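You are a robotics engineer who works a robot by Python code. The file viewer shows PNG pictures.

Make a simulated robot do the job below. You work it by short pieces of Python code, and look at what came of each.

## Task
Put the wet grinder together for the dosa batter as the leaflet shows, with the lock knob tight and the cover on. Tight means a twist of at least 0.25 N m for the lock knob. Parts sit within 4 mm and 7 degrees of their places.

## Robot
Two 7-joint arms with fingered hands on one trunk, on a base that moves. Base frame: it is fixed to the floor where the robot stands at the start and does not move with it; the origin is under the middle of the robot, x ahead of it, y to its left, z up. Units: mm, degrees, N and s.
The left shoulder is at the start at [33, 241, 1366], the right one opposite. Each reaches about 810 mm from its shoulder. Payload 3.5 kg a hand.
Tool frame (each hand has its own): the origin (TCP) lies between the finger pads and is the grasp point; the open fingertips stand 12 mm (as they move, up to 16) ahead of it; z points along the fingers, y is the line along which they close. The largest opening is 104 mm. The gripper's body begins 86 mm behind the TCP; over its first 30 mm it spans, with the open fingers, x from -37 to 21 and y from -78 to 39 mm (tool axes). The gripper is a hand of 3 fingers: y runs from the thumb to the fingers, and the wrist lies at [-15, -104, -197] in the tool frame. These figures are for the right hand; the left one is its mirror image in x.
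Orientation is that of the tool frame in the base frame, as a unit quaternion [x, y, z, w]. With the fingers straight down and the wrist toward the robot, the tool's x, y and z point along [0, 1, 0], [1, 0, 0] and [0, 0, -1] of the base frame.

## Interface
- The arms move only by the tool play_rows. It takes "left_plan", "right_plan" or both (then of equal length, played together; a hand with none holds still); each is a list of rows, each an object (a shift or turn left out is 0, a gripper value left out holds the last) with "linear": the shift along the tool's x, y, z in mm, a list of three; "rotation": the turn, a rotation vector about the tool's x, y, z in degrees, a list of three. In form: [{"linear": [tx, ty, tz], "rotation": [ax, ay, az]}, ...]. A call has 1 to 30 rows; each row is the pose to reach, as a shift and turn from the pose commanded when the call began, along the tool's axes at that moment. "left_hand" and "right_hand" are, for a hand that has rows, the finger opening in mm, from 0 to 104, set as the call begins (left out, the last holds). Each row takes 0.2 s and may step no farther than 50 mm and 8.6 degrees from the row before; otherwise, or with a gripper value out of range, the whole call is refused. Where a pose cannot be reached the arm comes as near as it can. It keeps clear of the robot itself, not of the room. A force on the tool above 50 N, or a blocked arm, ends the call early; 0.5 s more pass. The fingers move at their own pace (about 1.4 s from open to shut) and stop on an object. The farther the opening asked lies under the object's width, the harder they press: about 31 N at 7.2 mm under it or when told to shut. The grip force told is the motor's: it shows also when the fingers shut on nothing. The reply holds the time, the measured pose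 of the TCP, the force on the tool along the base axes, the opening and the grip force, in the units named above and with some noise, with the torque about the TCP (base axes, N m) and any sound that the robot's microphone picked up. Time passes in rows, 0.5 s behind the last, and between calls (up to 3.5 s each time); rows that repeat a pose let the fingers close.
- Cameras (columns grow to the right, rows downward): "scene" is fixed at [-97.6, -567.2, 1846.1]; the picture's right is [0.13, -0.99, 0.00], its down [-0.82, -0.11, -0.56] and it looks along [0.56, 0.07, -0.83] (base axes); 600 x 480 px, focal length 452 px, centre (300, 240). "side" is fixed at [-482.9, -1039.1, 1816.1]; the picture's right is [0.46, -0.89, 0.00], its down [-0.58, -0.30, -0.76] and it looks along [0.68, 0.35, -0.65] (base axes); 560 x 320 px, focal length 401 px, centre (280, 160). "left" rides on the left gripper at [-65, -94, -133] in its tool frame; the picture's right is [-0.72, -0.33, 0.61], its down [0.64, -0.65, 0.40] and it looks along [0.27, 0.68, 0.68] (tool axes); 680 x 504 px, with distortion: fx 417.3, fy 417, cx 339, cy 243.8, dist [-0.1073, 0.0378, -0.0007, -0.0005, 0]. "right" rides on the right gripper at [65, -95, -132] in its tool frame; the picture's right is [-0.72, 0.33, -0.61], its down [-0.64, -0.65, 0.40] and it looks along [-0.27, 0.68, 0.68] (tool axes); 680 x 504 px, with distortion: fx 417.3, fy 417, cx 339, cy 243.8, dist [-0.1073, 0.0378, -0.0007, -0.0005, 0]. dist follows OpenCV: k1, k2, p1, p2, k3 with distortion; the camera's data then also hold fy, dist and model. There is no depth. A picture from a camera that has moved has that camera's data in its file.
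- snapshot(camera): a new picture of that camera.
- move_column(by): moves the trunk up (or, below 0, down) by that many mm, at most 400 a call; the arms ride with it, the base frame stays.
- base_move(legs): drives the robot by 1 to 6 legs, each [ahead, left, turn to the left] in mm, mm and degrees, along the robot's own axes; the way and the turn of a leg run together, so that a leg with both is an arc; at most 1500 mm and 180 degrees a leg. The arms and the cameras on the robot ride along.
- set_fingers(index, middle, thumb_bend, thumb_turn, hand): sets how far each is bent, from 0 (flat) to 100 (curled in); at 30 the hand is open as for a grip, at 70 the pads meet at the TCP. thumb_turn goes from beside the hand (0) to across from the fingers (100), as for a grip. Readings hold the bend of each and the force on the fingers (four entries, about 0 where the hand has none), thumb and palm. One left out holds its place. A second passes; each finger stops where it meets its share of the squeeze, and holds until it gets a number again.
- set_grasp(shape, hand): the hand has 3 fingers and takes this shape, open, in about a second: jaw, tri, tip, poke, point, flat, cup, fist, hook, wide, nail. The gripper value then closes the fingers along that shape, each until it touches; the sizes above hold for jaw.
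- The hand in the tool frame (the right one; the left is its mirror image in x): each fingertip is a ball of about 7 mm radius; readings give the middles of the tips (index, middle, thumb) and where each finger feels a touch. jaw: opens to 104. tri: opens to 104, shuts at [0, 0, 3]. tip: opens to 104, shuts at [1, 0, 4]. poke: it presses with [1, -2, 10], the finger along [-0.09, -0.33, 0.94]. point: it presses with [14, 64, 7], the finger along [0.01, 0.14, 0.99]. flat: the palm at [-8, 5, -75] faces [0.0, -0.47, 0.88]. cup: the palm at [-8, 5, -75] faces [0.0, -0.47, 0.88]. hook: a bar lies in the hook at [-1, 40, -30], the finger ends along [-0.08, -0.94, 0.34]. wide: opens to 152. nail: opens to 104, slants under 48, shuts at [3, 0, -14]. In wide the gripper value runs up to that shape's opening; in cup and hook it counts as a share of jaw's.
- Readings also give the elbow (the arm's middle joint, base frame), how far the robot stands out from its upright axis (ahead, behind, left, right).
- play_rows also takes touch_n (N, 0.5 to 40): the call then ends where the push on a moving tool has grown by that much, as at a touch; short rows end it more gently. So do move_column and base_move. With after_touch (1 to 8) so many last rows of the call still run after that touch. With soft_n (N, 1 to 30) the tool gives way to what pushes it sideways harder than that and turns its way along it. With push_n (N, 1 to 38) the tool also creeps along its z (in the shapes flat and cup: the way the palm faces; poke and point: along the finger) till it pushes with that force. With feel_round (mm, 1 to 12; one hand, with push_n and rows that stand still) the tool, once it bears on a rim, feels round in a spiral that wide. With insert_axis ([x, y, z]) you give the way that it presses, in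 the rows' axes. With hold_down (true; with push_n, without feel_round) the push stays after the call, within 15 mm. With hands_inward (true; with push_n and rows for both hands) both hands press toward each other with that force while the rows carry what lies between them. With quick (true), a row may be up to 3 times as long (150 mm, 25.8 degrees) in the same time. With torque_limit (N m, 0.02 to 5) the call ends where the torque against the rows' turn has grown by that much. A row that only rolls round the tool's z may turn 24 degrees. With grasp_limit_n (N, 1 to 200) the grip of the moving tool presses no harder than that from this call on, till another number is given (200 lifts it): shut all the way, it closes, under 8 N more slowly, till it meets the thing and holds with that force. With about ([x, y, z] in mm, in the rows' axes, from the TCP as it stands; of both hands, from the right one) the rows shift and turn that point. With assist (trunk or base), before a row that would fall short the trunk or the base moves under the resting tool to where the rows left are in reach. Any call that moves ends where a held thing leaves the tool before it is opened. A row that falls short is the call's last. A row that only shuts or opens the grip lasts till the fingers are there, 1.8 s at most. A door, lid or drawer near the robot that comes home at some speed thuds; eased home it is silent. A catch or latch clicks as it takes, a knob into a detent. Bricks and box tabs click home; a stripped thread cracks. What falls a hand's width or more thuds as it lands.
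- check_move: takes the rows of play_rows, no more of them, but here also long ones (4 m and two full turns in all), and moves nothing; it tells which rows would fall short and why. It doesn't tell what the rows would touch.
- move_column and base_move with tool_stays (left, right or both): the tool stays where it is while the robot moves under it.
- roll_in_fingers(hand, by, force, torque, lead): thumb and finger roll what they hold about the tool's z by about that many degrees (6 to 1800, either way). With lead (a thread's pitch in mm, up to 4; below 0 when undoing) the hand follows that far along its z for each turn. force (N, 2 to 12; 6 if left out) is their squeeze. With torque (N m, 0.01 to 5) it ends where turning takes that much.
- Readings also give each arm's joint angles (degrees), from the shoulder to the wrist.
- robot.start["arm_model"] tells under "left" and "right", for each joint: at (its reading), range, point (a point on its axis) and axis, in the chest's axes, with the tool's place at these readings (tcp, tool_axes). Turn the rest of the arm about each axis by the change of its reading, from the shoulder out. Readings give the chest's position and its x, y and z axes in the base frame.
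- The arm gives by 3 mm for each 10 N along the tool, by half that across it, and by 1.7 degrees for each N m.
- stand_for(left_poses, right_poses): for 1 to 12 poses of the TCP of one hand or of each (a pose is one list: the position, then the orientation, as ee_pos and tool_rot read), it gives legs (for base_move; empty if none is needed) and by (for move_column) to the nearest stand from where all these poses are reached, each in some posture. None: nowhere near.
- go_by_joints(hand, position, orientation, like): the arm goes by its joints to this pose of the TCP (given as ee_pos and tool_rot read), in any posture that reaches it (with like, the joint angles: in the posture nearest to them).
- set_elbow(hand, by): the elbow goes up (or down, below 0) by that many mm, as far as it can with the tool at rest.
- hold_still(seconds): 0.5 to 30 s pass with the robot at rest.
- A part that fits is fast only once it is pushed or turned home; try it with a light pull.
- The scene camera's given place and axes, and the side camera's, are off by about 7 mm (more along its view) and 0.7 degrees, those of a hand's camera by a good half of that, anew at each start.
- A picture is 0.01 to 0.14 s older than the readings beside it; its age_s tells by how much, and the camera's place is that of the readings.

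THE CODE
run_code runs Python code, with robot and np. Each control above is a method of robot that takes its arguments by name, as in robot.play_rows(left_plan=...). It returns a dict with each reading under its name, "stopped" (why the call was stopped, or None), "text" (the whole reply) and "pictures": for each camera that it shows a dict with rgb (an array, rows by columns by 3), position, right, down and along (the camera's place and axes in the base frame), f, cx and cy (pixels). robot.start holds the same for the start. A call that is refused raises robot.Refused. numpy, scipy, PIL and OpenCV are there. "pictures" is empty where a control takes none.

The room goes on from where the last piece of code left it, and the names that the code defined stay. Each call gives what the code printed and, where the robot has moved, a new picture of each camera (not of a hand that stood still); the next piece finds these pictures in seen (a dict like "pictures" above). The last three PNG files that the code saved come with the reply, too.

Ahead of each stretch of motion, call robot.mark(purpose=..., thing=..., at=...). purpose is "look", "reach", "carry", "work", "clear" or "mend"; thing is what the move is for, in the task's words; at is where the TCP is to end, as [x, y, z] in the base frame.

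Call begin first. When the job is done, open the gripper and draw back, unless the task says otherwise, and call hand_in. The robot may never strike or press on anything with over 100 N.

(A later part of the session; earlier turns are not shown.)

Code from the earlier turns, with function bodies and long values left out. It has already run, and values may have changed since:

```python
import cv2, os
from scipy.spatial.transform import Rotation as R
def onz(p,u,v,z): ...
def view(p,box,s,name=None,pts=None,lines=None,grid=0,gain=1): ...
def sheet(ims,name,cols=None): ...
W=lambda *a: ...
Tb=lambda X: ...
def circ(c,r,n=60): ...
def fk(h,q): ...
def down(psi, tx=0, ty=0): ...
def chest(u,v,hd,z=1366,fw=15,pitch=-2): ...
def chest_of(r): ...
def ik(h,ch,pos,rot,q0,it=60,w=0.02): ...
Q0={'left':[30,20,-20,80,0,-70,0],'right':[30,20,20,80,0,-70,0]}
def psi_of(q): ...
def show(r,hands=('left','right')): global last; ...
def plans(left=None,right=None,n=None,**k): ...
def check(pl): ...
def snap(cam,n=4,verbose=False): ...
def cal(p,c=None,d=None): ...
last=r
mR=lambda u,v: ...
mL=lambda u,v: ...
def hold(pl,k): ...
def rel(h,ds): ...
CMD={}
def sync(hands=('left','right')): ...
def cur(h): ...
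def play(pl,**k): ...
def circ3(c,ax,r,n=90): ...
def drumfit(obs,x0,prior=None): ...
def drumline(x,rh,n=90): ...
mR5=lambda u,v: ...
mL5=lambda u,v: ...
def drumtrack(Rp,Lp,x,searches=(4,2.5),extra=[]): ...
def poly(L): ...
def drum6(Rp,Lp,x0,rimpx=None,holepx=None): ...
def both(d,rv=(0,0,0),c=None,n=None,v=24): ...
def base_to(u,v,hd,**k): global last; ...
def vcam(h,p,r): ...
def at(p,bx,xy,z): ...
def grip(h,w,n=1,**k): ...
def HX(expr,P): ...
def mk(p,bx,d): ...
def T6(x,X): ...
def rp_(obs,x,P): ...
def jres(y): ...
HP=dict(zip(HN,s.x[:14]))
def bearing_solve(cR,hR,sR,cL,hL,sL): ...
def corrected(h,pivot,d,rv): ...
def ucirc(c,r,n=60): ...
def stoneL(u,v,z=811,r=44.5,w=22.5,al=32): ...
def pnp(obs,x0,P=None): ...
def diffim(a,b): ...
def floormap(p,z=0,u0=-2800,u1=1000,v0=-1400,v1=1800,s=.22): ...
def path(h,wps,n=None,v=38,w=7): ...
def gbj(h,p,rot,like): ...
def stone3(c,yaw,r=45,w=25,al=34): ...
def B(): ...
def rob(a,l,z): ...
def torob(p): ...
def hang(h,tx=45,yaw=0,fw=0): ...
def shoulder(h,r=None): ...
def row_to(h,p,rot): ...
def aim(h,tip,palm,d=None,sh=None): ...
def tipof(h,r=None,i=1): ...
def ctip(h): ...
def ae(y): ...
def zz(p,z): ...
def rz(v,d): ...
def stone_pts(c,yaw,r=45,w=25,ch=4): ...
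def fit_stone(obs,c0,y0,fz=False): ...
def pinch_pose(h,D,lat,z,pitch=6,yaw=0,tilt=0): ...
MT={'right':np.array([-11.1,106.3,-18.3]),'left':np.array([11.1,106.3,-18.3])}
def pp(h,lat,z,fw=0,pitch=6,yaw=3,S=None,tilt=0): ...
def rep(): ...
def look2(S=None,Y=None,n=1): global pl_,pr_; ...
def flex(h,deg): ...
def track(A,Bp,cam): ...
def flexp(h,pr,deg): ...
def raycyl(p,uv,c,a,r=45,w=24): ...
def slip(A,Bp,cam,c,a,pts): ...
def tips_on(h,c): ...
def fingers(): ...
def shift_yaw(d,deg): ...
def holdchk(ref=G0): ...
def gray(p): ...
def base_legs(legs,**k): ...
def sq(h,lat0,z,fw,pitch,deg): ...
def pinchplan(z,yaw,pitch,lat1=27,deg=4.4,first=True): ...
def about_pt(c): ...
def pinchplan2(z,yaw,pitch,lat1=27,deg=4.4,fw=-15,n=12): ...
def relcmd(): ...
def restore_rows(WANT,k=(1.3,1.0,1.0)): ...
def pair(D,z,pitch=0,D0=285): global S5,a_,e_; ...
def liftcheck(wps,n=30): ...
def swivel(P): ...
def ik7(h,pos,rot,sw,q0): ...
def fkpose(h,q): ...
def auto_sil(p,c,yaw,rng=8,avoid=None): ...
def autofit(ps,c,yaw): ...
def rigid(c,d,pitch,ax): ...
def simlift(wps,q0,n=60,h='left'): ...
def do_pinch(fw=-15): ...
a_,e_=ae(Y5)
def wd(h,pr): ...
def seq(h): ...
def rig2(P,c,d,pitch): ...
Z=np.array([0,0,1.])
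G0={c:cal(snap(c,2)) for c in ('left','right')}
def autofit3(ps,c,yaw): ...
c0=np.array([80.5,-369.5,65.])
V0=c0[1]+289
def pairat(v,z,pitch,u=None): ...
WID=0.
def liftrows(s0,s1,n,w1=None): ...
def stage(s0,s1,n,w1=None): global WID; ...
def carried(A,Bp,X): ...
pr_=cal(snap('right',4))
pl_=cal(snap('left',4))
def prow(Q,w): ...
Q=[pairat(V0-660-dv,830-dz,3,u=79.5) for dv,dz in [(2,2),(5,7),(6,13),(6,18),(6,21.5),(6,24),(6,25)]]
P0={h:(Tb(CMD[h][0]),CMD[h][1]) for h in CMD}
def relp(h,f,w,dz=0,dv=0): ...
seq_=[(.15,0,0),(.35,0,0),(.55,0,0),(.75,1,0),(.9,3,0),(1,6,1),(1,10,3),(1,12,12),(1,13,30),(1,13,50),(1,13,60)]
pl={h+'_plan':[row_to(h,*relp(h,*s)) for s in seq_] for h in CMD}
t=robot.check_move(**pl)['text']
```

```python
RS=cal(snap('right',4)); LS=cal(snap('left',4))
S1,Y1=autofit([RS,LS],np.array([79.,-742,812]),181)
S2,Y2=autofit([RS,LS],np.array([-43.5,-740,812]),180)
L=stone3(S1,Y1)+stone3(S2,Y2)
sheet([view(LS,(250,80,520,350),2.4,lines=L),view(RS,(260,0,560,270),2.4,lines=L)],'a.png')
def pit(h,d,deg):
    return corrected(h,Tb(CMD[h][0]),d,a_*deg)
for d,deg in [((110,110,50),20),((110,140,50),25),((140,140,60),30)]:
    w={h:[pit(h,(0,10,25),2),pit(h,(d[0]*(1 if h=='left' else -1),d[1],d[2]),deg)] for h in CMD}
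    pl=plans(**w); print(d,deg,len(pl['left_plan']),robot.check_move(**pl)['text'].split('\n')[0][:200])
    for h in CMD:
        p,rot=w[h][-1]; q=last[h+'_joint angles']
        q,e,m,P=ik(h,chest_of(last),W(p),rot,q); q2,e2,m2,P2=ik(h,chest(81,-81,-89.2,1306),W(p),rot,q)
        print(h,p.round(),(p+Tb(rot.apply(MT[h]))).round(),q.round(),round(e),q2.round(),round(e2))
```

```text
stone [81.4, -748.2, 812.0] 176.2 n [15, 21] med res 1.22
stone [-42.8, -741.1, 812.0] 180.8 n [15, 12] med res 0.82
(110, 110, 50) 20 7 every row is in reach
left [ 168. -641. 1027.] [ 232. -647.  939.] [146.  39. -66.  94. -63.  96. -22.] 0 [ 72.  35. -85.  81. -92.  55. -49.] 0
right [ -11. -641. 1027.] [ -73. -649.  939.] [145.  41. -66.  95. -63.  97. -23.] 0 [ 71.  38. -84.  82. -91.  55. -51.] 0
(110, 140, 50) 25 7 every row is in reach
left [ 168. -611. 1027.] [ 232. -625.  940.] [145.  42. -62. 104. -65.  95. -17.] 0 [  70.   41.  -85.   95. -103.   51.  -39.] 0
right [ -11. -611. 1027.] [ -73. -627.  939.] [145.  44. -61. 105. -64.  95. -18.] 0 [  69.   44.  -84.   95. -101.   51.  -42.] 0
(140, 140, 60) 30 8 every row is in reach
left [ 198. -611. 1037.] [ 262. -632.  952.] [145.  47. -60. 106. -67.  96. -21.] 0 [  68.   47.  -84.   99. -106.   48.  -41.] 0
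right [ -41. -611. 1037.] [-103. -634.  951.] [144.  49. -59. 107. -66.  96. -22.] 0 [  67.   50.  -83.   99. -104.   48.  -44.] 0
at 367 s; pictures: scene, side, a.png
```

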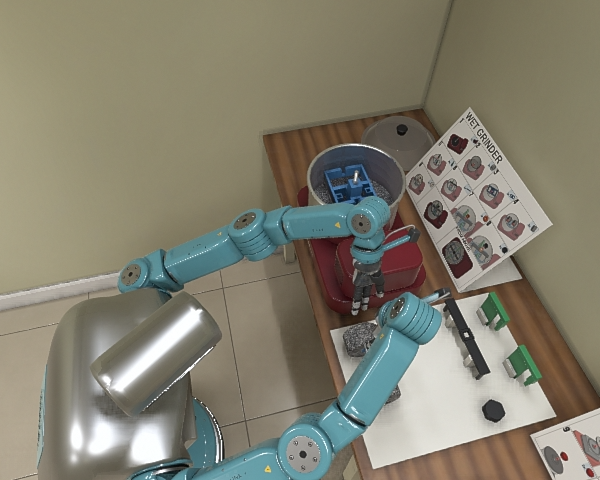

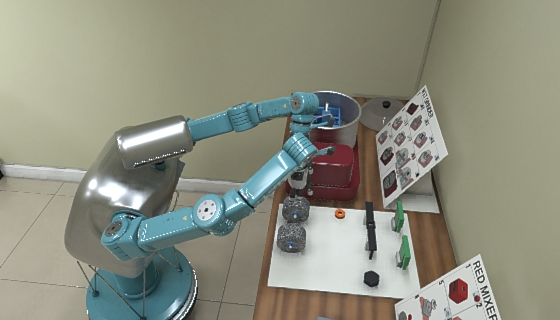

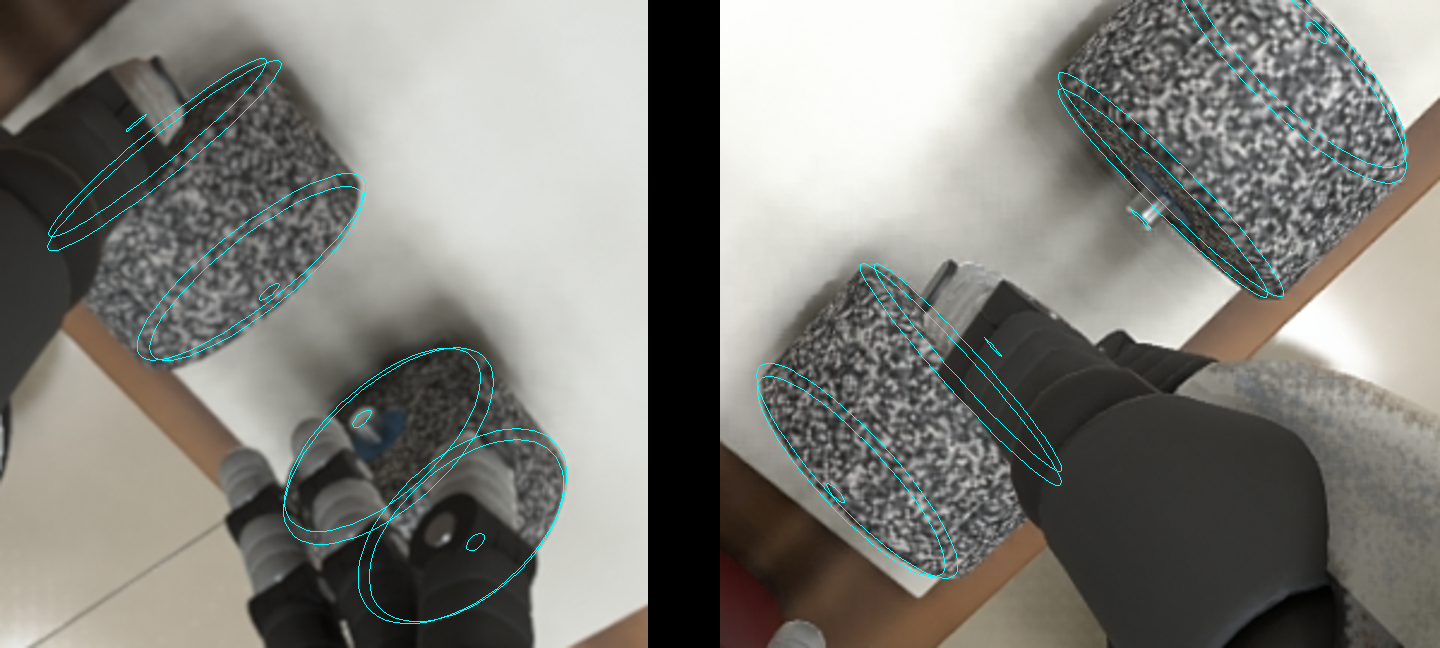

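```python
w={h:[pit(h,((10 if h=='left' else -10),45,38),8),pit(h,((140 if h=='left' else -140),150,60),28)] for h in CMD}
pl=plans(**w); t=robot.check_move(**pl)['text']; print(t.split('\n')[0][:200])
robot.mark(purpose='clear',thing='roller stone, back on its chocks',at=W(w['right'][-1][0]).tolist())
if t.startswith('every'):
    r=play(pl)
    if not r['stopped']:
        r=robot.move_column(by=400,tool_stays='both'); show(r); sync()
```

```text
every row is in reach
t 369.7 stopped: None | base [ 81.2 -81. ] -89.2 chest [  78.8 -247.7  903.5] pitch 28.5
  left [ 198.  -602.3 1035.7] psi -34.6 lean [-51.1 -11.6] F [0.2 0.8 0.4] M [-0.024, 0.02, 0.02] w 0.2 g 0.0
     q [144.  46. -58. 106. -65.  98. -19.] elbow [ 520. -459. 1008.] ff [0.1, 0.1, 0.0, 0.0, 0.0, 0.0]
  right [ -38.9 -601.5 1036.8] psi -143.5 lean [ 51.5 -10.4] F [ 0.5 -0.5  0.1] M [-0.009, 0.058, 0.05] w 0.0 g 0.1
     q [146.  49. -60. 107. -63.  97. -21.] elbow [-368. -457. 1009.] ff [0.0, 0.0, 0.1, 0.1, 0.0, 0.0]
  >> left joints allow a turn about the tool's z of: [120.0, -230.0]
  >> right joints allow a turn about the tool's z of: [230.0, -110.0]
  >> stops so far: 2, the hardest at 54 N
t 376.2 stopped: None | base [ 81.2 -81. ] -89.2 chest [  77.8  -98.5 1305.2] pitch 3.6
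  left [ 198.9 -600.6 1034.8] psi -34.3 lean [-51.1 -11.7] F [-0.8  0.7  0. ] M [-0.034, 0.024, 0.04] w 0.2 g 0.0
     q [  79.   48.  -91.  101. -102.   46.  -39.] elbow [ 526. -328. 1248.] ff [0.0, 0.0, 0.1, 0.1, 0.0, 0.0]
  right [ -40.  -601.4 1034.9] psi -143.9 lean [ 51.6 -10. ] F [-0.  -0.9  0. ] M [0.028, -0.011, -0.01] w 0.0 g 0.0
     q [  81.   50.  -93.  102. -100.   45.  -41.] elbow [-374. -333. 1254.] ff [0.1, 0.0, 0.0, 0.0, 0.1, 0.0]
  >> stops so far: 2, the hardest at 54 N
cmd left [ 198.5 -600.9 1035.8] -34.33 [-51.11, -11.75]
cmd right [ -40.3 -601.1 1036.6] -143.52 [51.63, -10.21]
at 376 s; pictures: scene, right, left, side
```

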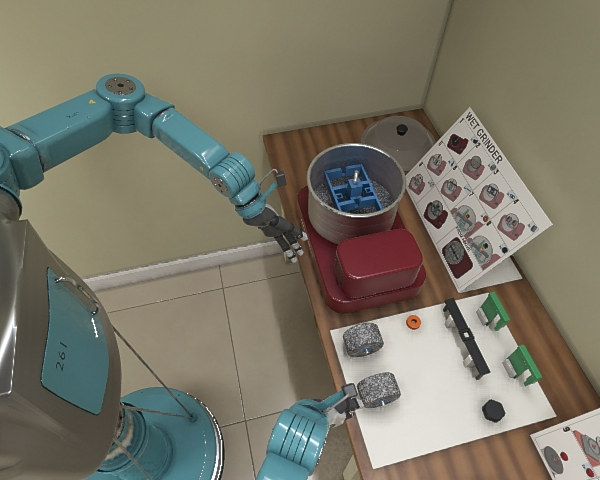

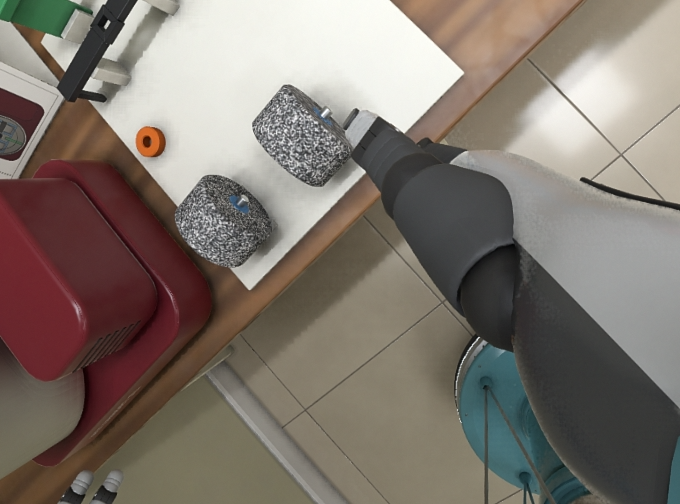

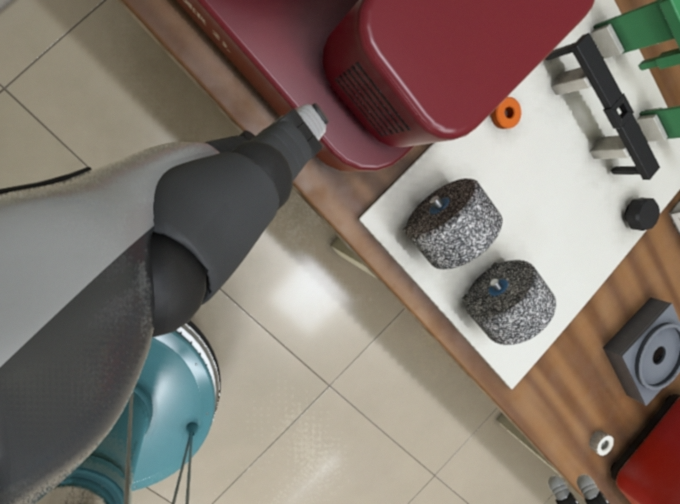

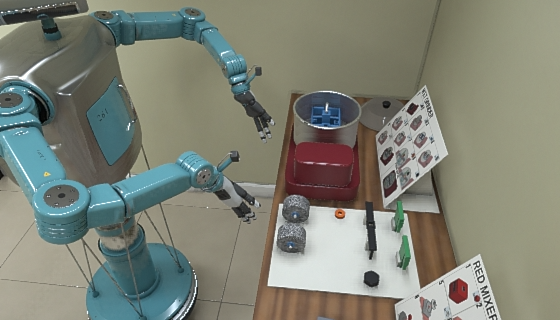

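```python
RS2=cal(snap('right',4)); LS2=cal(snap('left',4))
S1,Y1=autofit([RS2,LS2],np.array([79.,-743,812]),180)
S2,Y2=autofit([RS2,LS2],np.array([-43.5,-740,812]),180)
L=stone3(S1,Y1)+stone3(S2,Y2)
sheet([view(LS2,(390,160,580,360),3.4,lines=L),view(RS2,(165,75,365,275),3.4,lines=L)],'a.png')
print(Q0)
chW=chest(303,-388,-75); chN=chest(81.2,-81,-89.2)
def toNow(p,rot):
    Rz=R.from_euler('z',-89.2+75,degrees=True); return Rz.apply(np.array(p,float)-[303,-388,0])+[81.2,-81,0],Rz*rot
for h,p,rot in [('right',(79,-745,1000),down(-90)),('left',(650,-890,1060),down(-148,-10))]:
    q,e,m,P=ik(h,chW,W(p),rot,Q0[h]); pn,rn=toNow(p,rot); print(h,q.round(),round(e),pn.round(),psi_of(rn.as_quat()))
    q0=np.array(last[h+'_joint angles'])
    for f in np.linspace(0,1,9):
        x,Rm,P,Ax=fk(h,q0+f*(q-q0)); print('   ',Tb(chN[1]@x+chN[0]).round(),Tb((chN[1]@Rm)[:,2]).round(2),'wr',Tb(chN[1]@P[5]+chN[0]).round())
```

```text
stone [80.5, -744.2, 812.0] 179.6 n [17, 21] med res 1.74
stone [-42.8, -740.4, 812.0] 178.5 n [30, 29] med res 1.22
{'left': [30, 20, -20, 80, 0, -70, 0], 'right': [30, 20, 20, 80, 0, -70, 0]}
right [-31.  16.   8. 144.   6. -82.  22.] 6 [-224. -372. 1000.] (np.float64(-104.2), array([ 0., -0.]))
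    [ -35. -622. 1146.] [ 0.9 -0.2 -0.4] wr [-167. -525. 1298.]
    [  73. -576. 1202.] [ 1.  -0.2  0.1] wr [-124. -499. 1274.]
    [ 108. -557. 1277.] [ 0.7 -0.4  0.5] wr [ -98. -470. 1258.]
    [  76. -572. 1325.] [ 0.3 -0.7  0.6] wr [ -88. -442. 1247.]
    [   4. -600. 1317.] [-0.  -0.9  0.4] wr [ -94. -415. 1238.]
    [ -80. -608. 1252.] [-0.3 -0.9 -0.1] wr [-115. -388. 1227.]
    [-152. -573. 1154.] [-0.3 -0.8 -0.6] wr [-145. -357. 1213.]
    [-200. -490. 1059.] [-0.2 -0.4 -0.9] wr [-179. -317. 1201.]
    [-225. -371.  995.] [-0.  0. -1.] wr [-214. -269. 1194.]
left [ 52.  28. -35.  56.  86. -76. -67.] 0 [ 294. -653. 1060.] (np.float64(-162.20000000000002), array([-9.5, -3. ]))
    [ 203. -622. 1146.] [-0.9 -0.2 -0.4] wr [ 331. -520. 1299.]
    [ 153. -648. 1227.] [-0.9 -0.3  0.1] wr [ 333. -541. 1307.]
    [ 163. -700. 1314.] [-0.7 -0.5  0.5] wr [ 338. -561. 1313.]
    [ 230. -764. 1362.] [-0.3 -0.7  0.6] wr [ 347. -579. 1315.]
    [ 322. -813. 1342.] [ 0.2 -0.9  0.5] wr [ 359. -594. 1312.]
    [ 393. -826. 1259.] [ 0.5 -0.9  0. ] wr [ 375. -607. 1304.]
    [ 408. -794. 1153.] [ 0.5 -0.7 -0.5] wr [ 392. -617. 1288.]
    [ 364. -729. 1074.] [ 0.3 -0.4 -0.9] wr [ 411. -623. 1266.]
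    [ 294. -653. 1060.] [-0.2 -0.1 -1. ] wr [ 430. -625. 1236.]
at 376 s; pictures: a.png
```

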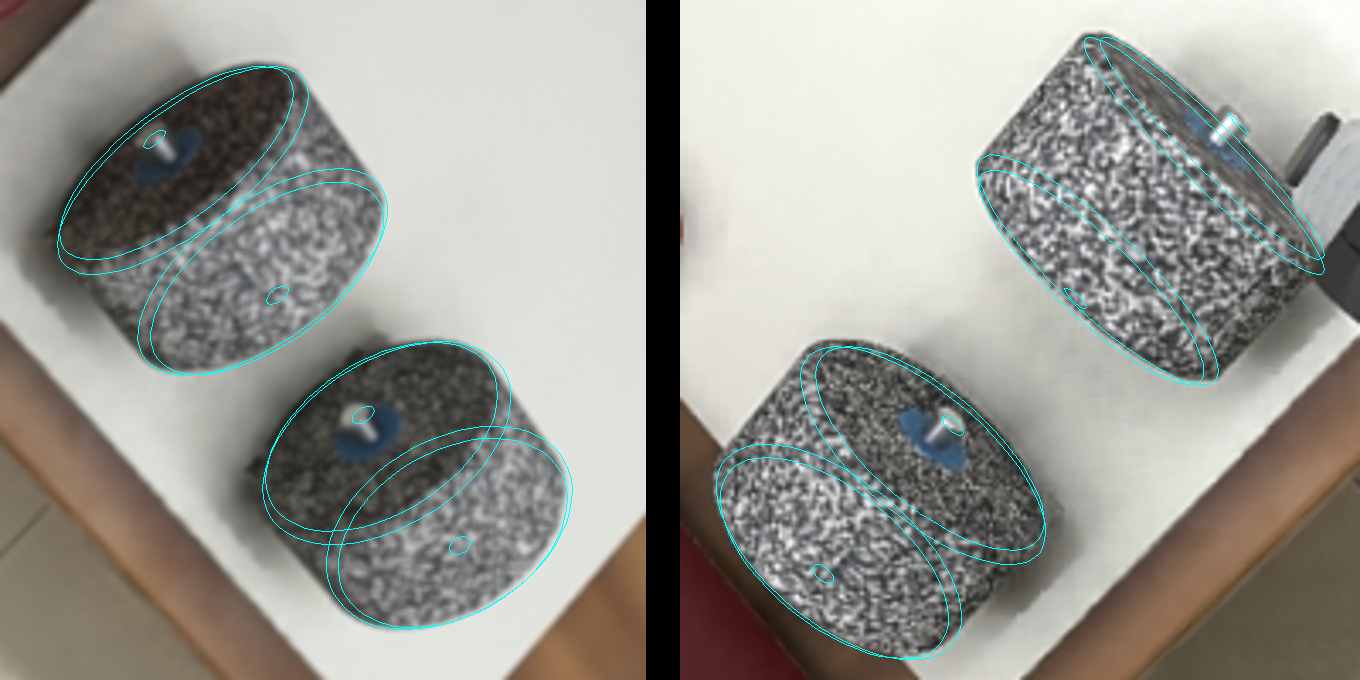

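```python
tg=[(80,-744,815),(80,-744,950),(150,-770,1050),(-43,-740,815),(-43,-740,950),(60,-770,1040),(300,-830,1065),(383,-830,1065),(383,-830,934),(503,-830,1065),(503,-830,934)]
out=[]
for u in (230,260,300,340):
  for v in (-330,-360,-390):
    for hd in (-90,-80,-70):
      ch=chest(u,v,hd); ms=[];es=[]; q=Q0['right']
      for p in tg:
        q,e,m,P=ik('right',ch,W(p),down(-90),q,it=30); ms.append(m);es.append(e)
      out.append((min(ms) if max(es)<1 else -max(es),u,v,hd,np.round(ms).tolist()))
out.sort(reverse=True)
for o in out[:10]: print(o)
```

```text
(np.float64(11.43197017512307), 340, -330, -80, [30.0, 20.0, 11.0, 44.0, 29.0, 14.0, 15.0, 15.0, 34.0, 16.0, 11.0])
(np.float64(5.438175023226762), 340, -360, -80, [29.0, 15.0, 5.0, 38.0, 24.0, 8.0, 10.0, 10.0, 31.0, 15.0, 13.0])
(np.float64(4.467154182448638), 300, -330, -70, [27.0, 13.0, 4.0, 32.0, 20.0, 5.0, 9.0, 10.0, 29.0, 16.0, 15.0])
(np.float64(3.5603143462723743), 260, -330, -70, [27.0, 13.0, 7.0, 34.0, 16.0, 5.0, 9.0, 12.0, 25.0, 11.0, 4.0])
(np.float64(3.4635143473192898), 340, -330, -70, [28.0, 14.0, 3.0, 31.0, 25.0, 7.0, 10.0, 9.0, 32.0, 14.0, 21.0])
(np.float64(3.0905696452204623), 300, -360, -80, [28.0, 14.0, 7.0, 39.0, 20.0, 6.0, 10.0, 11.0, 26.0, 8.0, 3.0])
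(np.float64(2.8345226627757505), 340, -390, -90, [30.0, 17.0, 8.0, 47.0, 25.0, 10.0, 12.0, 13.0, 27.0, 6.0, 3.0])
(np.float64(0.8628026832258513), 300, -390, -80, [27.0, 10.0, 1.0, 33.0, 16.0, 1.0, 7.0, 8.0, 23.0, 7.0, 5.0])
(np.float64(-1.5981468255651732), 340, -390, -80, [28.0, 11.0, 0.0, 32.0, 20.0, 2.0, 7.0, 8.0, 27.0, 12.0, 14.0])
(np.float64(-6.929013846325766), 300, -360, -70, [26.0, 9.0, 0.0, 27.0, 16.0, 0.0, 8.0, 9.0, 25.0, 13.0, 15.0])
at 376 s; pictures: none, as the robot has not moved
```

```python
out=[]
for u in (340,370,400):
  for v in (-310,-335,-355):
    for hd in (-90,-85,-80,-75):
      ch=chest(u,v,hd); ms=[];es=[]; q=Q0['right']
      for p in tg:
        q,e,m,P=ik('right',ch,W(p),down(-90),q,it=30); ms.append(m);es.append(e)
      ql,el,ml,Pl=ik('left',ch,W(650,-890,1060),down(-148,-10),Q0['left'])
      out.append((round(min(ms),1) if max(es)<1 else -max(es),u,v,hd,np.round(ms).tolist(),'L',round(el),round(ml),Pl[3].round().tolist()))
out.sort(reverse=True)
for o in out[:10]: print(o)
```

```text
(np.float64(16.5), 400, -310, -85, [34.0, 30.0, 20.0, 57.0, 43.0, 26.0, 22.0, 22.0, 38.0, 21.0, 17.0], 'L', 0, 44, [776.0, -551.0, 1217.0])
(np.float64(15.8), 400, -310, -80, [34.0, 27.0, 16.0, 49.0, 39.0, 22.0, 20.0, 19.0, 39.0, 22.0, 23.0], 'L', 0, 39, [756.0, -551.0, 1235.0])
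(np.float64(15.4), 370, -310, -80, [32.0, 25.0, 15.0, 48.0, 36.0, 20.0, 18.0, 18.0, 38.0, 21.0, 17.0], 'L', 0, 36, [731.0, -554.0, 1245.0])
(np.float64(14.7), 400, -335, -85, [34.0, 25.0, 15.0, 51.0, 38.0, 21.0, 19.0, 18.0, 38.0, 22.0, 19.0], 'L', 0, 45, [795.0, -553.0, 1203.0])
(np.float64(14.0), 400, -355, -90, [33.0, 25.0, 15.0, 55.0, 38.0, 20.0, 19.0, 19.0, 35.0, 17.0, 14.0], 'L', 0, 46, [821.0, -558.0, 1191.0])
(np.float64(12.1), 400, -335, -90, [34.0, 29.0, 19.0, 60.0, 41.0, 24.0, 22.0, 22.0, 34.0, 16.0, 12.0], 'L', 0, 45, [809.0, -555.0, 1196.0])
(np.float64(12.1), 370, -335, -85, [32.0, 24.0, 14.0, 51.0, 34.0, 18.0, 18.0, 18.0, 34.0, 16.0, 12.0], 'L', 0, 43, [774.0, -552.0, 1209.0])
(np.float64(11.9), 400, -310, -75, [33.0, 24.0, 12.0, 41.0, 35.0, 19.0, 17.0, 15.0, 36.0, 18.0, 29.0], 'L', 0, 22, [726.0, -557.0, 1272.0])
(np.float64(11.3), 370, -310, -75, [32.0, 22.0, 11.0, 41.0, 33.0, 16.0, 16.0, 15.0, 35.0, 19.0, 23.0], 'L', 3, 10, [696.0, -564.0, 1298.0])
(np.float64(11.3), 340, -310, -75, [31.0, 20.0, 11.0, 41.0, 29.0, 14.0, 15.0, 15.0, 35.0, 21.0, 17.0], 'L', 13, 17, [685.0, -553.0, 1282.0])
at 376 s; pictures: none, as the robot has not moved
```

```python
ST=(380,-320,-82); chW=chest(*ST)
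def toNow(p,rot):
    Rz=R.from_euler('z',-89.2-ST[2],degrees=True); return Rz.apply(np.array(p,float)-[ST[0],ST[1],0])+[81.2,-81,0],Rz*rot
TG={}
for h,p,rot in [('right',(80,-744,1000),down(-90)),('left',(650,-890,1070),down(-148,-10))]:
    q,e,m,P=ik(h,chW,W(p),rot,Q0[h]); pn,rn=toNow(p,rot); TG[h]=(pn,rn,q); print(h,q.round(),round(e),pn.round(),psi_of(rn.as_quat()))
robot.mark(purpose='mend',thing='arms back to the working posture after the stone was fetched',at=W(TG['left'][0]).tolist())
r=robot.move_column(by=60); show(r)
r=robot.set_grasp(shape='jaw',hand='left'); r=robot.set_grasp(shape='jaw',hand='right'); show(r)
try: r=gbj('left',*TG['left'])
except robot.Refused as e: print('refused',e)
```

```text
right [-13.  27.  10. 126.  21. -80.  15.] 0 [-270. -464. 1000.] (np.float64(-97.2), array([ 0., -0.]))
left [ 54.  23. -33.  53.  80. -73. -60.] 0 [ 278. -680. 1070.] (np.float64(-155.20000000000002), array([-9. , -4.2]))
t 377.5 stopped: None | base [ 81.3 -81. ] -89.2 chest [  78.   -90.9 1365.5] pitch 2.0
  left [ 199.1 -601.6 1094.8] psi -34.3 lean [-51.1 -11.6] F [-0.4  0.9  0.4] M [0.015, -0.017, 0.01] w 0.2 g 0.1
     q [  63.   46.  -71.   98. -108.   57.  -45.] elbow [ 517. -308. 1261.] ff [0.0, 0.0, 0.1, 0.1, 0.0, 0.0]
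  right [ -39.6 -602.  1095.4] psi -143.5 lean [ 51.5 -10.2] F [-1.3 -0.  -0.3] M [0.03, -0.033, 0.05] w 0.0 g 0.0
     q [  63.   48.  -71.   99. -106.   55.  -46.] elbow [-365. -312. 1265.] ff [0.0, 0.0, 0.0, 0.0, 0.0, 0.0]
  >> stops so far: 2, the hardest at 54 N
t 379.5 stopped: None | base [ 81.3 -81. ] -89.2 chest [  77.9  -88.9 1366.2] pitch 2.0
  left [ 198.4 -601.3 1097.3] psi -34.4 lean [-51.1 -11.8] F [ 0.8 -0.3 -0.3] M [-0.019, 0.007, 0.05] w 104.0 g 0.1
     q [  63.   46.  -71.   98. -108.   57.  -44.] elbow [ 519. -311. 1262.] ff [0.0, 0.0, 0.0, 0.1, 0.0, 0.0]
  right [ -38.8 -600.7 1097.6] psi -143.2 lean [ 51.5 -10.3] F [-0.6  0.2  0. ] M [-0.026, -0.011, 0.01] w 100.0 g 0.1
     q [  63.   48.  -71.   99. -106.   56.  -46.] elbow [-365. -312. 1265.] ff [0.0, 0.1, 0.0, 0.0, 0.0, 0.0]
  >> stops so far: 2, the hardest at 54 N
t 384.6 stopped: None | base [ 81.3 -81. ] -89.2 chest [  77.4  -88.5 1366.2] pitch 2.0
  left [ 278.4 -681.2 1069.5] psi -155.1 lean [-9.1 -4.3] F [ 0.5 -0.5 -0.7] M [0.011, -0.026, 0.03] w 104.0 g 0.0
     q [ 59.  22. -31.  50.  78. -74. -62.] elbow [ 420. -355. 1230.] ff [0.1, 0.0, 0.0, 0.0, 0.0, 0.0]
  >> stops so far: 2, the hardest at 54 N
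at 385 s; pictures: scene, right, left, side
```

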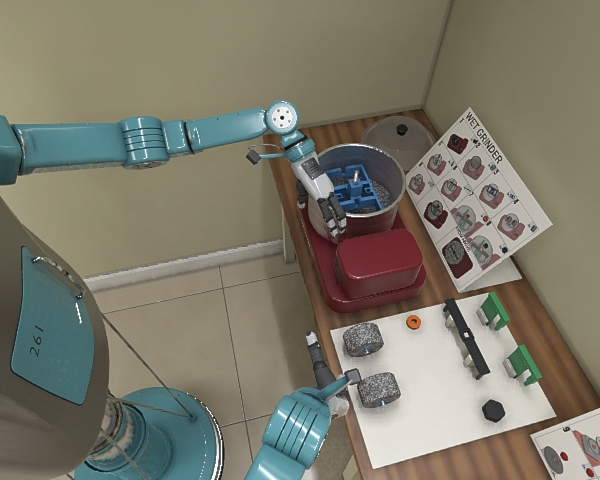

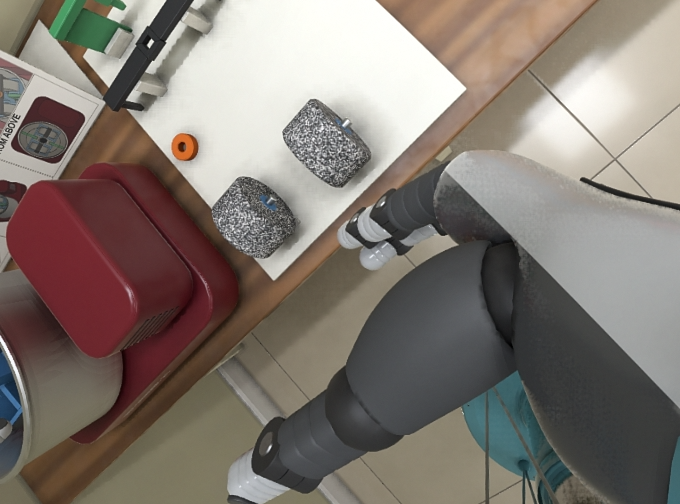

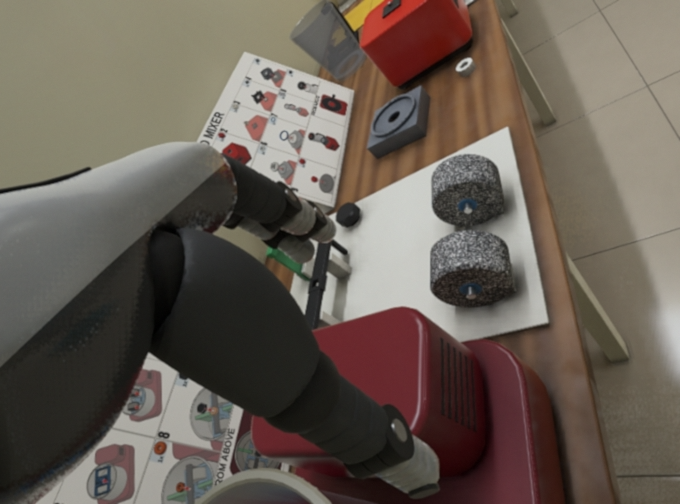

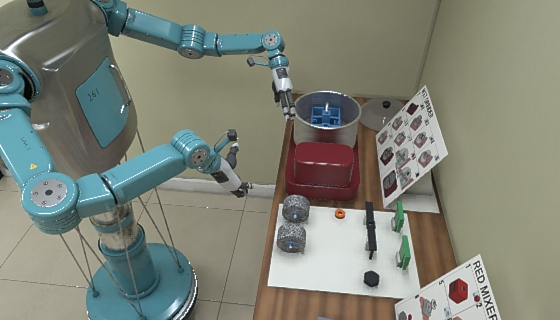

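```python
robot.mark(purpose='mend',thing='arms back to the working posture after the stone was fetched',at=W(TG['right'][0]).tolist())
try:
    r=gbj('right',*TG['right'])
    if not r['stopped'] and r['right_joint angles'][5]<0:
        robot.mark(purpose='reach',thing='first roller stone',at=W(80,-744,1000).tolist())
        r=base_to(*ST); sync()
except robot.Refused as e: print('refused',e)
```

```text
t 388.6 stopped: None | base [ 81.2 -81. ] -89.2 chest [  77.2  -89.8 1366.2] pitch 2.0
  right [-269.6 -463.4 1000.3] psi -97.1 lean [ 0.1 -0.1] F [ 0.  -0.4 -0.2] M [0.02, 0.024, 0.01] w 98.5 g 0.1
     q [ -7.  28.   9. 126.  21. -80.  17.] elbow [-307. -102. 1100.] ff [0.1, 0.0, 0.0, 0.0, 0.0, 0.0]
  >> stops so far: 2, the hardest at 54 N
t 391.2 stopped: None | base [ 382.3 -318.9] -82.1 chest [ 378.  -328.1 1366.7] pitch 2.0
  left [ 651.4 -889.  1070.2] psi -147.8 lean [-8.4 -5.5] F [0.  0.6 0.6] M [-0.002, 0.022, -0.01] w 104.0 g 0.2
     q [ 59.  22. -31.  50.  78. -74. -62.] elbow [ 754. -550. 1230.] ff [0.0, 0.0, 0.1, 0.0, 0.1, 0.1]
  right [  82.2 -744.2 1000.3] psi -89.8 lean [ 0.1 -0.1] F [0.2 0.8 0.3] M [0.009, -0.004, 0.02] w 98.5 g 0.1
     q [ -7.  28.   9. 126.  21. -80.  17.] elbow [   1. -386. 1096.] ff [0.0, 0.0, 0.0, 0.0, 0.0, 0.0]
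  >> stops so far: 2, the hardest at 54 N
cmd left [ 652.6 -889.  1070.2] -147.7 [-8.42, -5.48]
cmd right [  82.  -744.4 1000. ] -89.83 [0.06, -0.11]
at 391 s; pictures: scene, right, left, side
```

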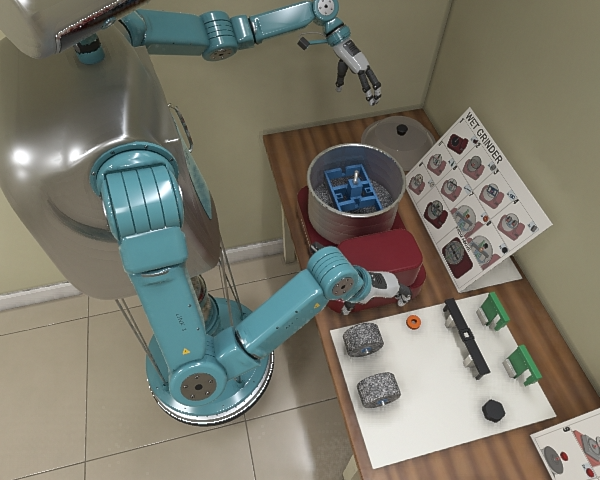

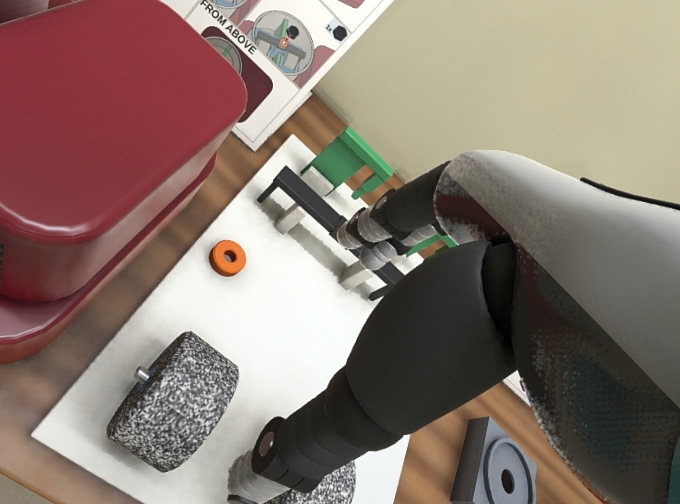

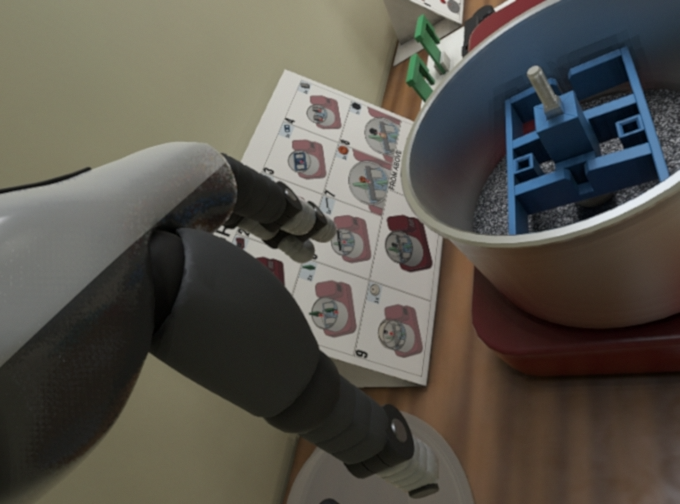

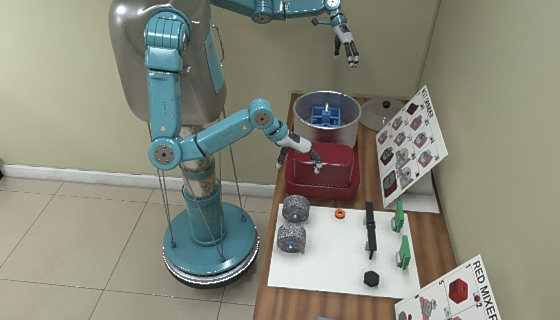

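```python
RA=cal(snap('right',4)); LA=cal(snap('left',4))
S1n,Y1n=autofit([RA],S1,180)
print(last['right_fingertips'],last['right_bend'])
print(HP if not isinstance(HP,dict) else {k:np.round(v,1).tolist() for k,v in HP.items()})
HC=np.array([442.8,-829.7,894.])
def hlines(c=HC,zt=922.5):
    Rq=lambda u0,u1,v0,v1,z: W(np.array([[u0,v0,z],[u1,v0,z],[u1,v1,z],[u0,v1,z],[u0,v0,z]])+[c[0],c[1],0])
    return [Rq(-95.7,95.7,-55.3,55.3,zt),Rq(33.2,87,-49.7,49.7,zt),Rq(-87,-33.2,-49.7,49.7,zt),Rq(-14.8,14.8,-14.8,14.8,963),Rq(-5,5,36.3,46.3,zt),Rq(-5,5,-46.3,-36.3,zt),circ((443.4,-829.5,1005),5,16)]
sheet([view(RA,(90,310,260,490),3.6,lines=stone3(S1,180)),view(LA,(490,40,680,240),3.3,lines=hlines(),gain=1.5)],'a.png')
```

```text
stone [80.5, -745.5, 812.0] 179.1 n [46] med res 0.42
[[6.1, 57.8, 3.0], [-10.9, 58.4, 3.5], [0.5, -59.9, 2.0]] [30.0, 30.0, 33.0, 97.0]
{'a': 95.7, 'b': 55.3, 'c': 49.7, 'd': 87.0, 'e': 33.2, 'f': 22.5, 'hf': 28.7, 'hh': 68.8, 'h': 14.8, 'k': 6.5, 's': 8.2, 'sv': 41.3, 'n': 5.3, 'hn': 6.9}
at 391 s; pictures: a.png
```

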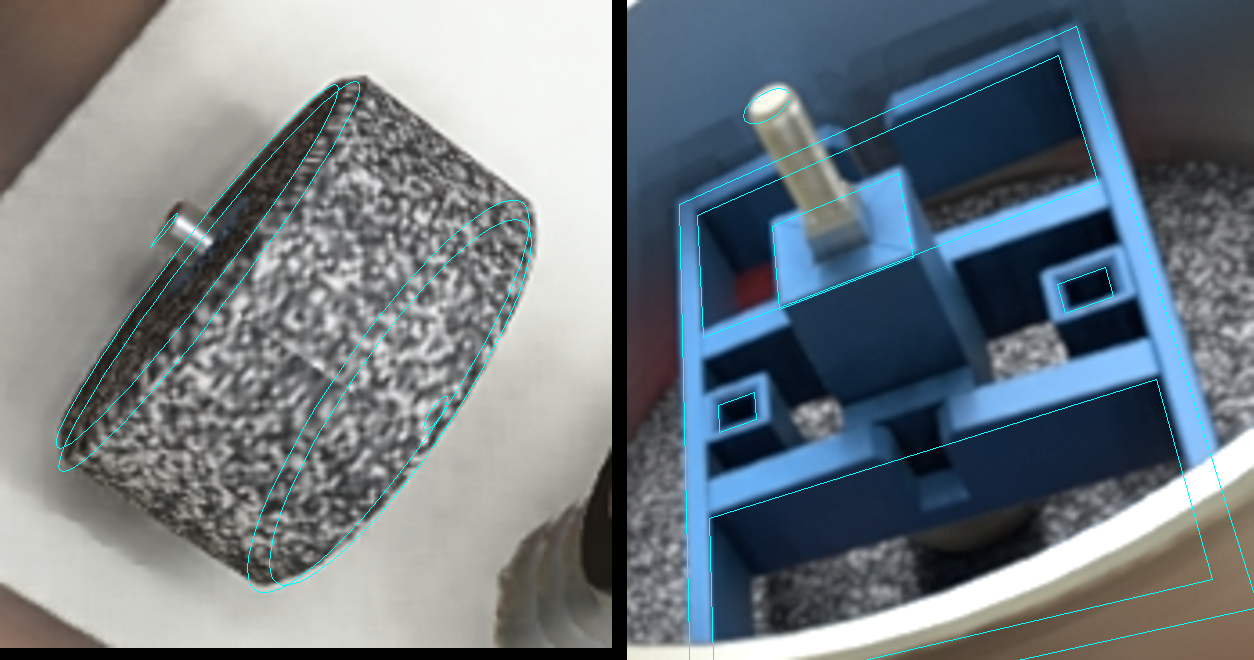

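```python
G=np.array([81.7,-745.2,816.]); rg=down(-90.7)
robot.mark(purpose='reach',thing='first roller stone',at=W(G).tolist())
pl=plans(right=[(G+[0,0,70],rg),(G,rg)],v=28); check(pl)
r=play(pl,right_hand=104); print(r['right_fingertips'],r['right_bend'])
RB=cal(snap('right',4)); view(RB,(140,160,460,504),2.6,'a.png',lines=stone3(np.array([80.5,-745.2,812]),179.3))
```

```text
every row is in reach
right fingertips at the last pose, as now bent (base frame): [[377.0, -715.0, 813.0], [361.0, -722.0, 812.0], [329.0, -607.0, 814.0]]
t 393.8 stopped: None | base [ 376.1 -316.6] -81.9 chest [ 379.  -328.3 1365.6] pitch 2.0
  right [  82.4 -743.4  815.4] psi -90.9 lean [0.  0.1] F [ 0.2 -0.4 -0.7] M [-0.009, 0.004, 0.02] w 98.5 g 0.1
     q [ -9.  19.   1.  93.  12. -45.  12.] elbow [  43. -368. 1080.] ff [0.0, 0.1, 0.0, 0.0, 0.1, 0.0]
  >> right joints allow a turn about the tool's z of: [30.0, -140.0]
  >> stops so far: 2, the hardest at 54 N
[[6.1, 57.8, 3.0], [-10.9, 58.4, 3.5], [0.5, -59.9, 2.0]] [30.0, 30.0, 33.0, 97.0]
at 394 s; pictures: scene, right, side, a.png
```

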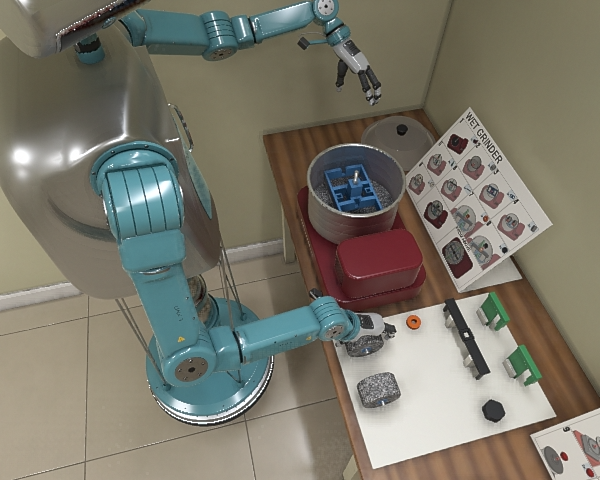

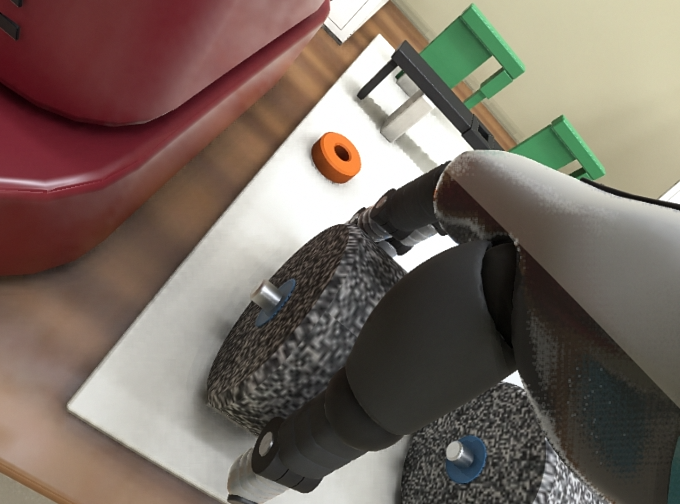

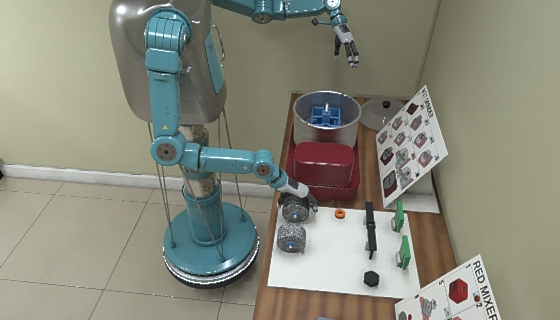

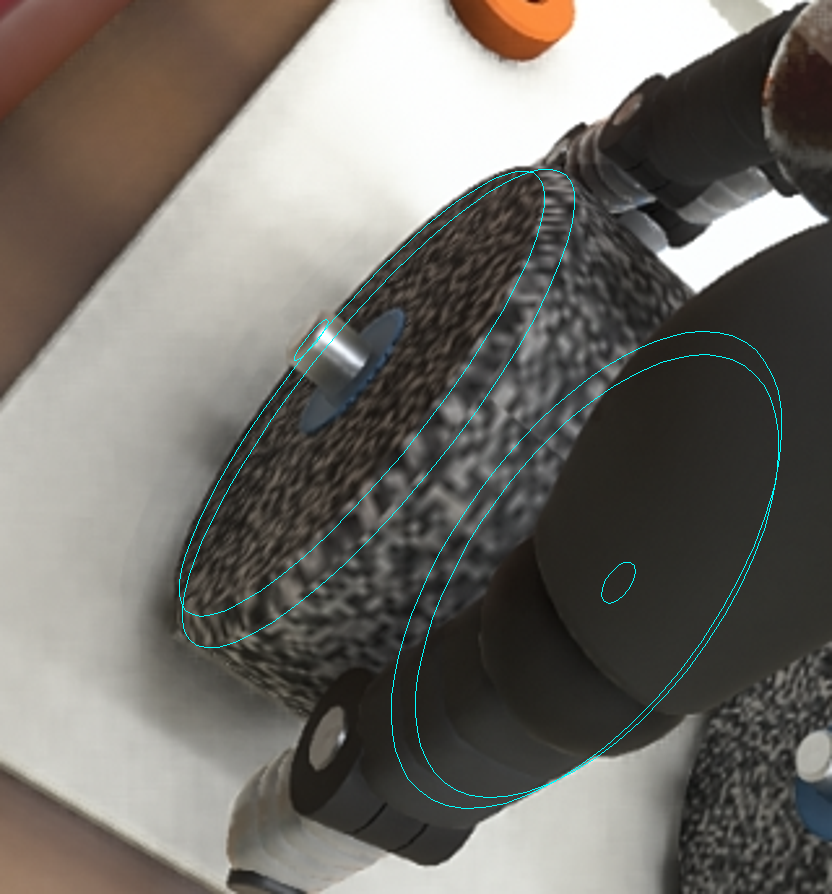

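```python
robot.mark(purpose='reach',thing='first roller stone',at=W(G).tolist())
print(Z)
Z0=[{'linear':[0,0,0],'rotation':[0,0,0]}]
def grip(h,w,n=1,**k):
    r=play({h+'_plan':Z0*n},**{h+'_hand':w},**k); print('  tips',r[h+'_fingertips'],r[h+'_bend'],[l for l in r['text'].split('\n') if 'touch' in l]); return r
r=grip('right',0,4)
RC=cal(snap('right',4)); view(RC,(140,160,460,504),2.6,'a.png',lines=stone3(np.array([80.5,-745.2,812]),179.3))
```

```text
[0. 0. 1.]
t 395.6 stopped: None | base [ 376.1 -316.5] -81.9 chest [ 379.  -328.2 1365.6] pitch 2.0
  right [  82.4 -744.4  815.8] psi -90.9 lean [0.  0.2] F [0.1 1.  0. ] M [0.071, 0.015, 0.03] w 86.8 g 30.8
     q [ -9.  19.   1.  93.  12. -46.  12.] elbow [  43. -368. 1080.] ff [19.2, 9.3, 0.1, 0.1, 30.1, 0.0]
  >> right joints allow a turn about the tool's z of: [30.0, -140.0]
  >> stops so far: 2, the hardest at 54 N
  tips [[6.2, 50.4, 4.8], [-11.1, 49.9, 4.4], [-0.3, -49.7, 3.4]] [37.0, 37.0, 41.0, 98.0] ['right_touch: [[5.6, 45.7, 3.2], [-11.4, 45.6, 4.3], [0.0, -43.4, 2.4]]']
at 396 s; pictures: scene, right, side, a.png
```

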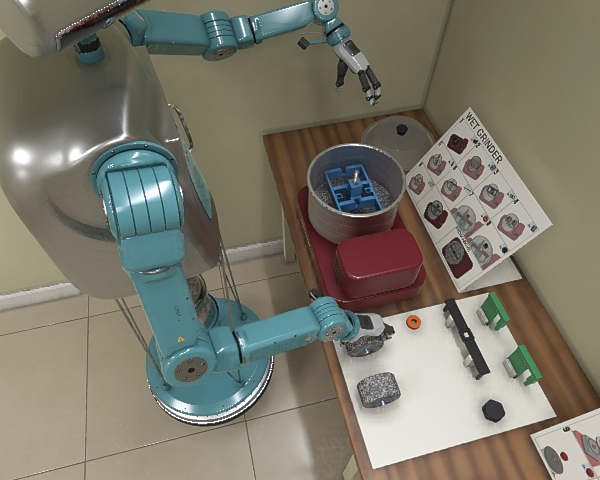

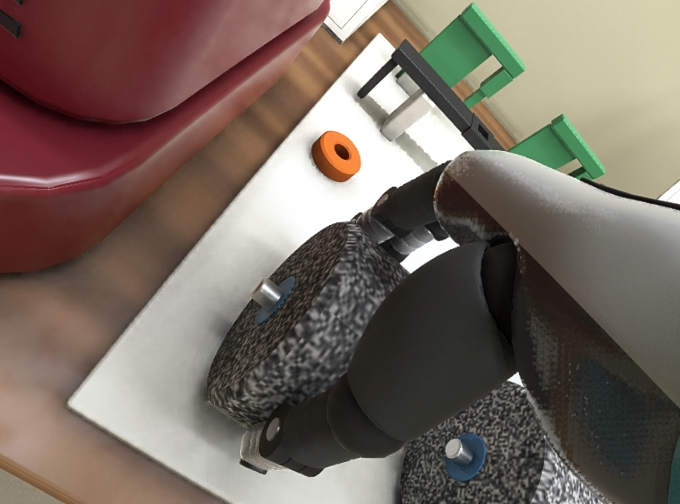

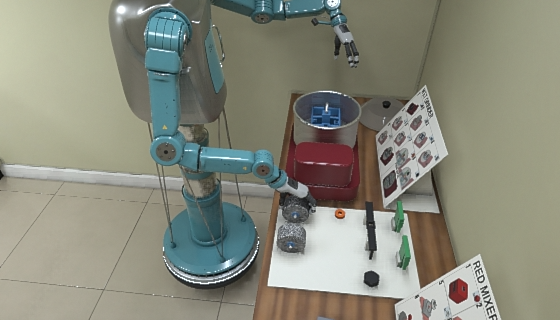

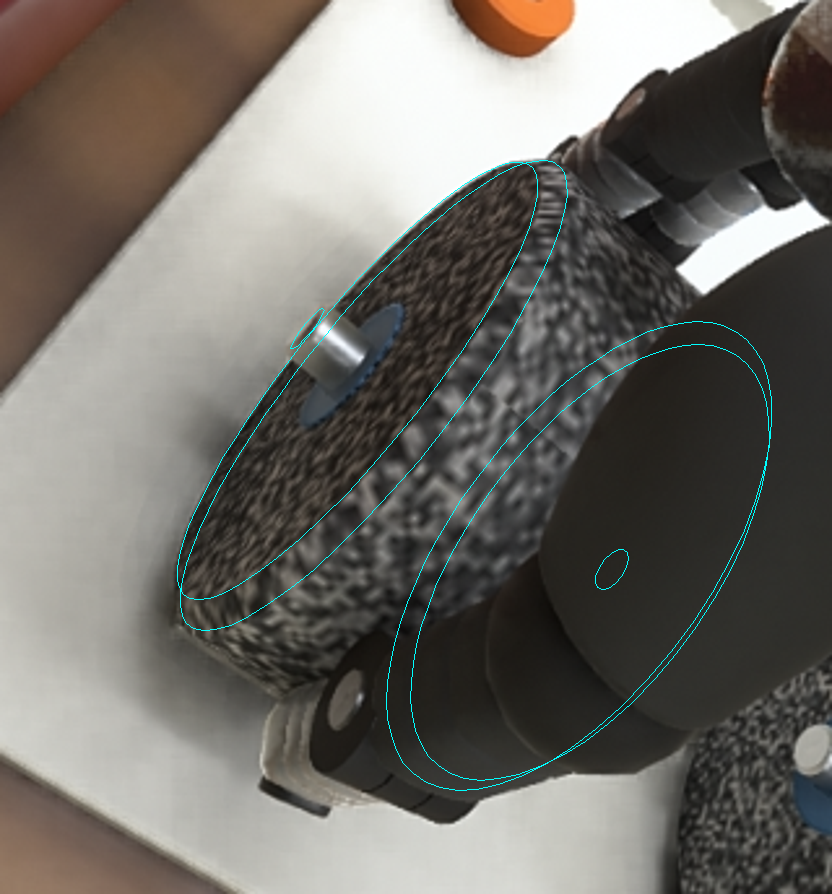

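```python
def flow(A,Bp,poly):
    m=np.zeros((504,680),np.uint8); cv2.fillPoly(m,[np.array(poly,np.int32)],255)
    ia,ib=gray(A).astype(np.uint8),gray(Bp).astype(np.uint8); f=cv2.goodFeaturesToTrack(ia,300,.01,3,mask=m)
    g,st,_=cv2.calcOpticalFlowPyrLK(ia,ib,f,None,winSize=(11,11),maxLevel=3); d=(g-f)[st[:,0]==1,0]
    return np.median(d,0).round(2).tolist(),np.percentile(np.linalg.norm(d,axis=1),90).round(2)
SP=[(345,230),(390,268),(345,350),(260,415),(220,395),(260,330),(305,290),(300,262)]
robot.mark(purpose='carry',thing='first roller stone',at=W(503,-829.5,935).tolist())
r=play(plans(right=[(G+[0,0,25],None)],n=4))
RD=cal(snap('right',2)); print(flow(RC,RD,SP),r['right_fingertips'],[l for l in r['text'].split('\n') if 'touch' in l])
RE=cal(snap('right',2)); print(flow(RC,RE,SP))
```

```text
t 396.8 stopped: None | base [ 376.1 -316.6] -81.9 chest [ 379.1 -330.3 1365.6] pitch 2.0
  right [  82.2 -745.3  842.7] psi -90.9 lean [0.  0.2] F [ 0.7 -0.5 -8.2] M [-0.028, -0.043, 0.01] w 87.2 g 31.1
     q [-10.  20.   2.  98.  13. -50.  13.] elbow [  33. -365. 1083.] ff [19.7, 9.4, 0.0, 0.0, 29.8, 0.0]
  >> right joints allow a turn about the tool's z of: [40.0, -190.0]
  >> stops so far: 2, the hardest at 54 N
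([1.0499999523162842, 1.090000033378601], np.float32(2.23)) [[6.2, 50.4, 4.8], [-11.1, 49.9, 4.4], [-0.1, -48.0, 3.4]] ['right_touch: [[6.7, 45.7, 3.2], [-9.9, 46.3, 3.5], [0.1, -43.8, 2.7]]']
([1.0499999523162842, 1.090000033378601], np.float32(2.23))
at 397 s; pictures: scene, right, side
```

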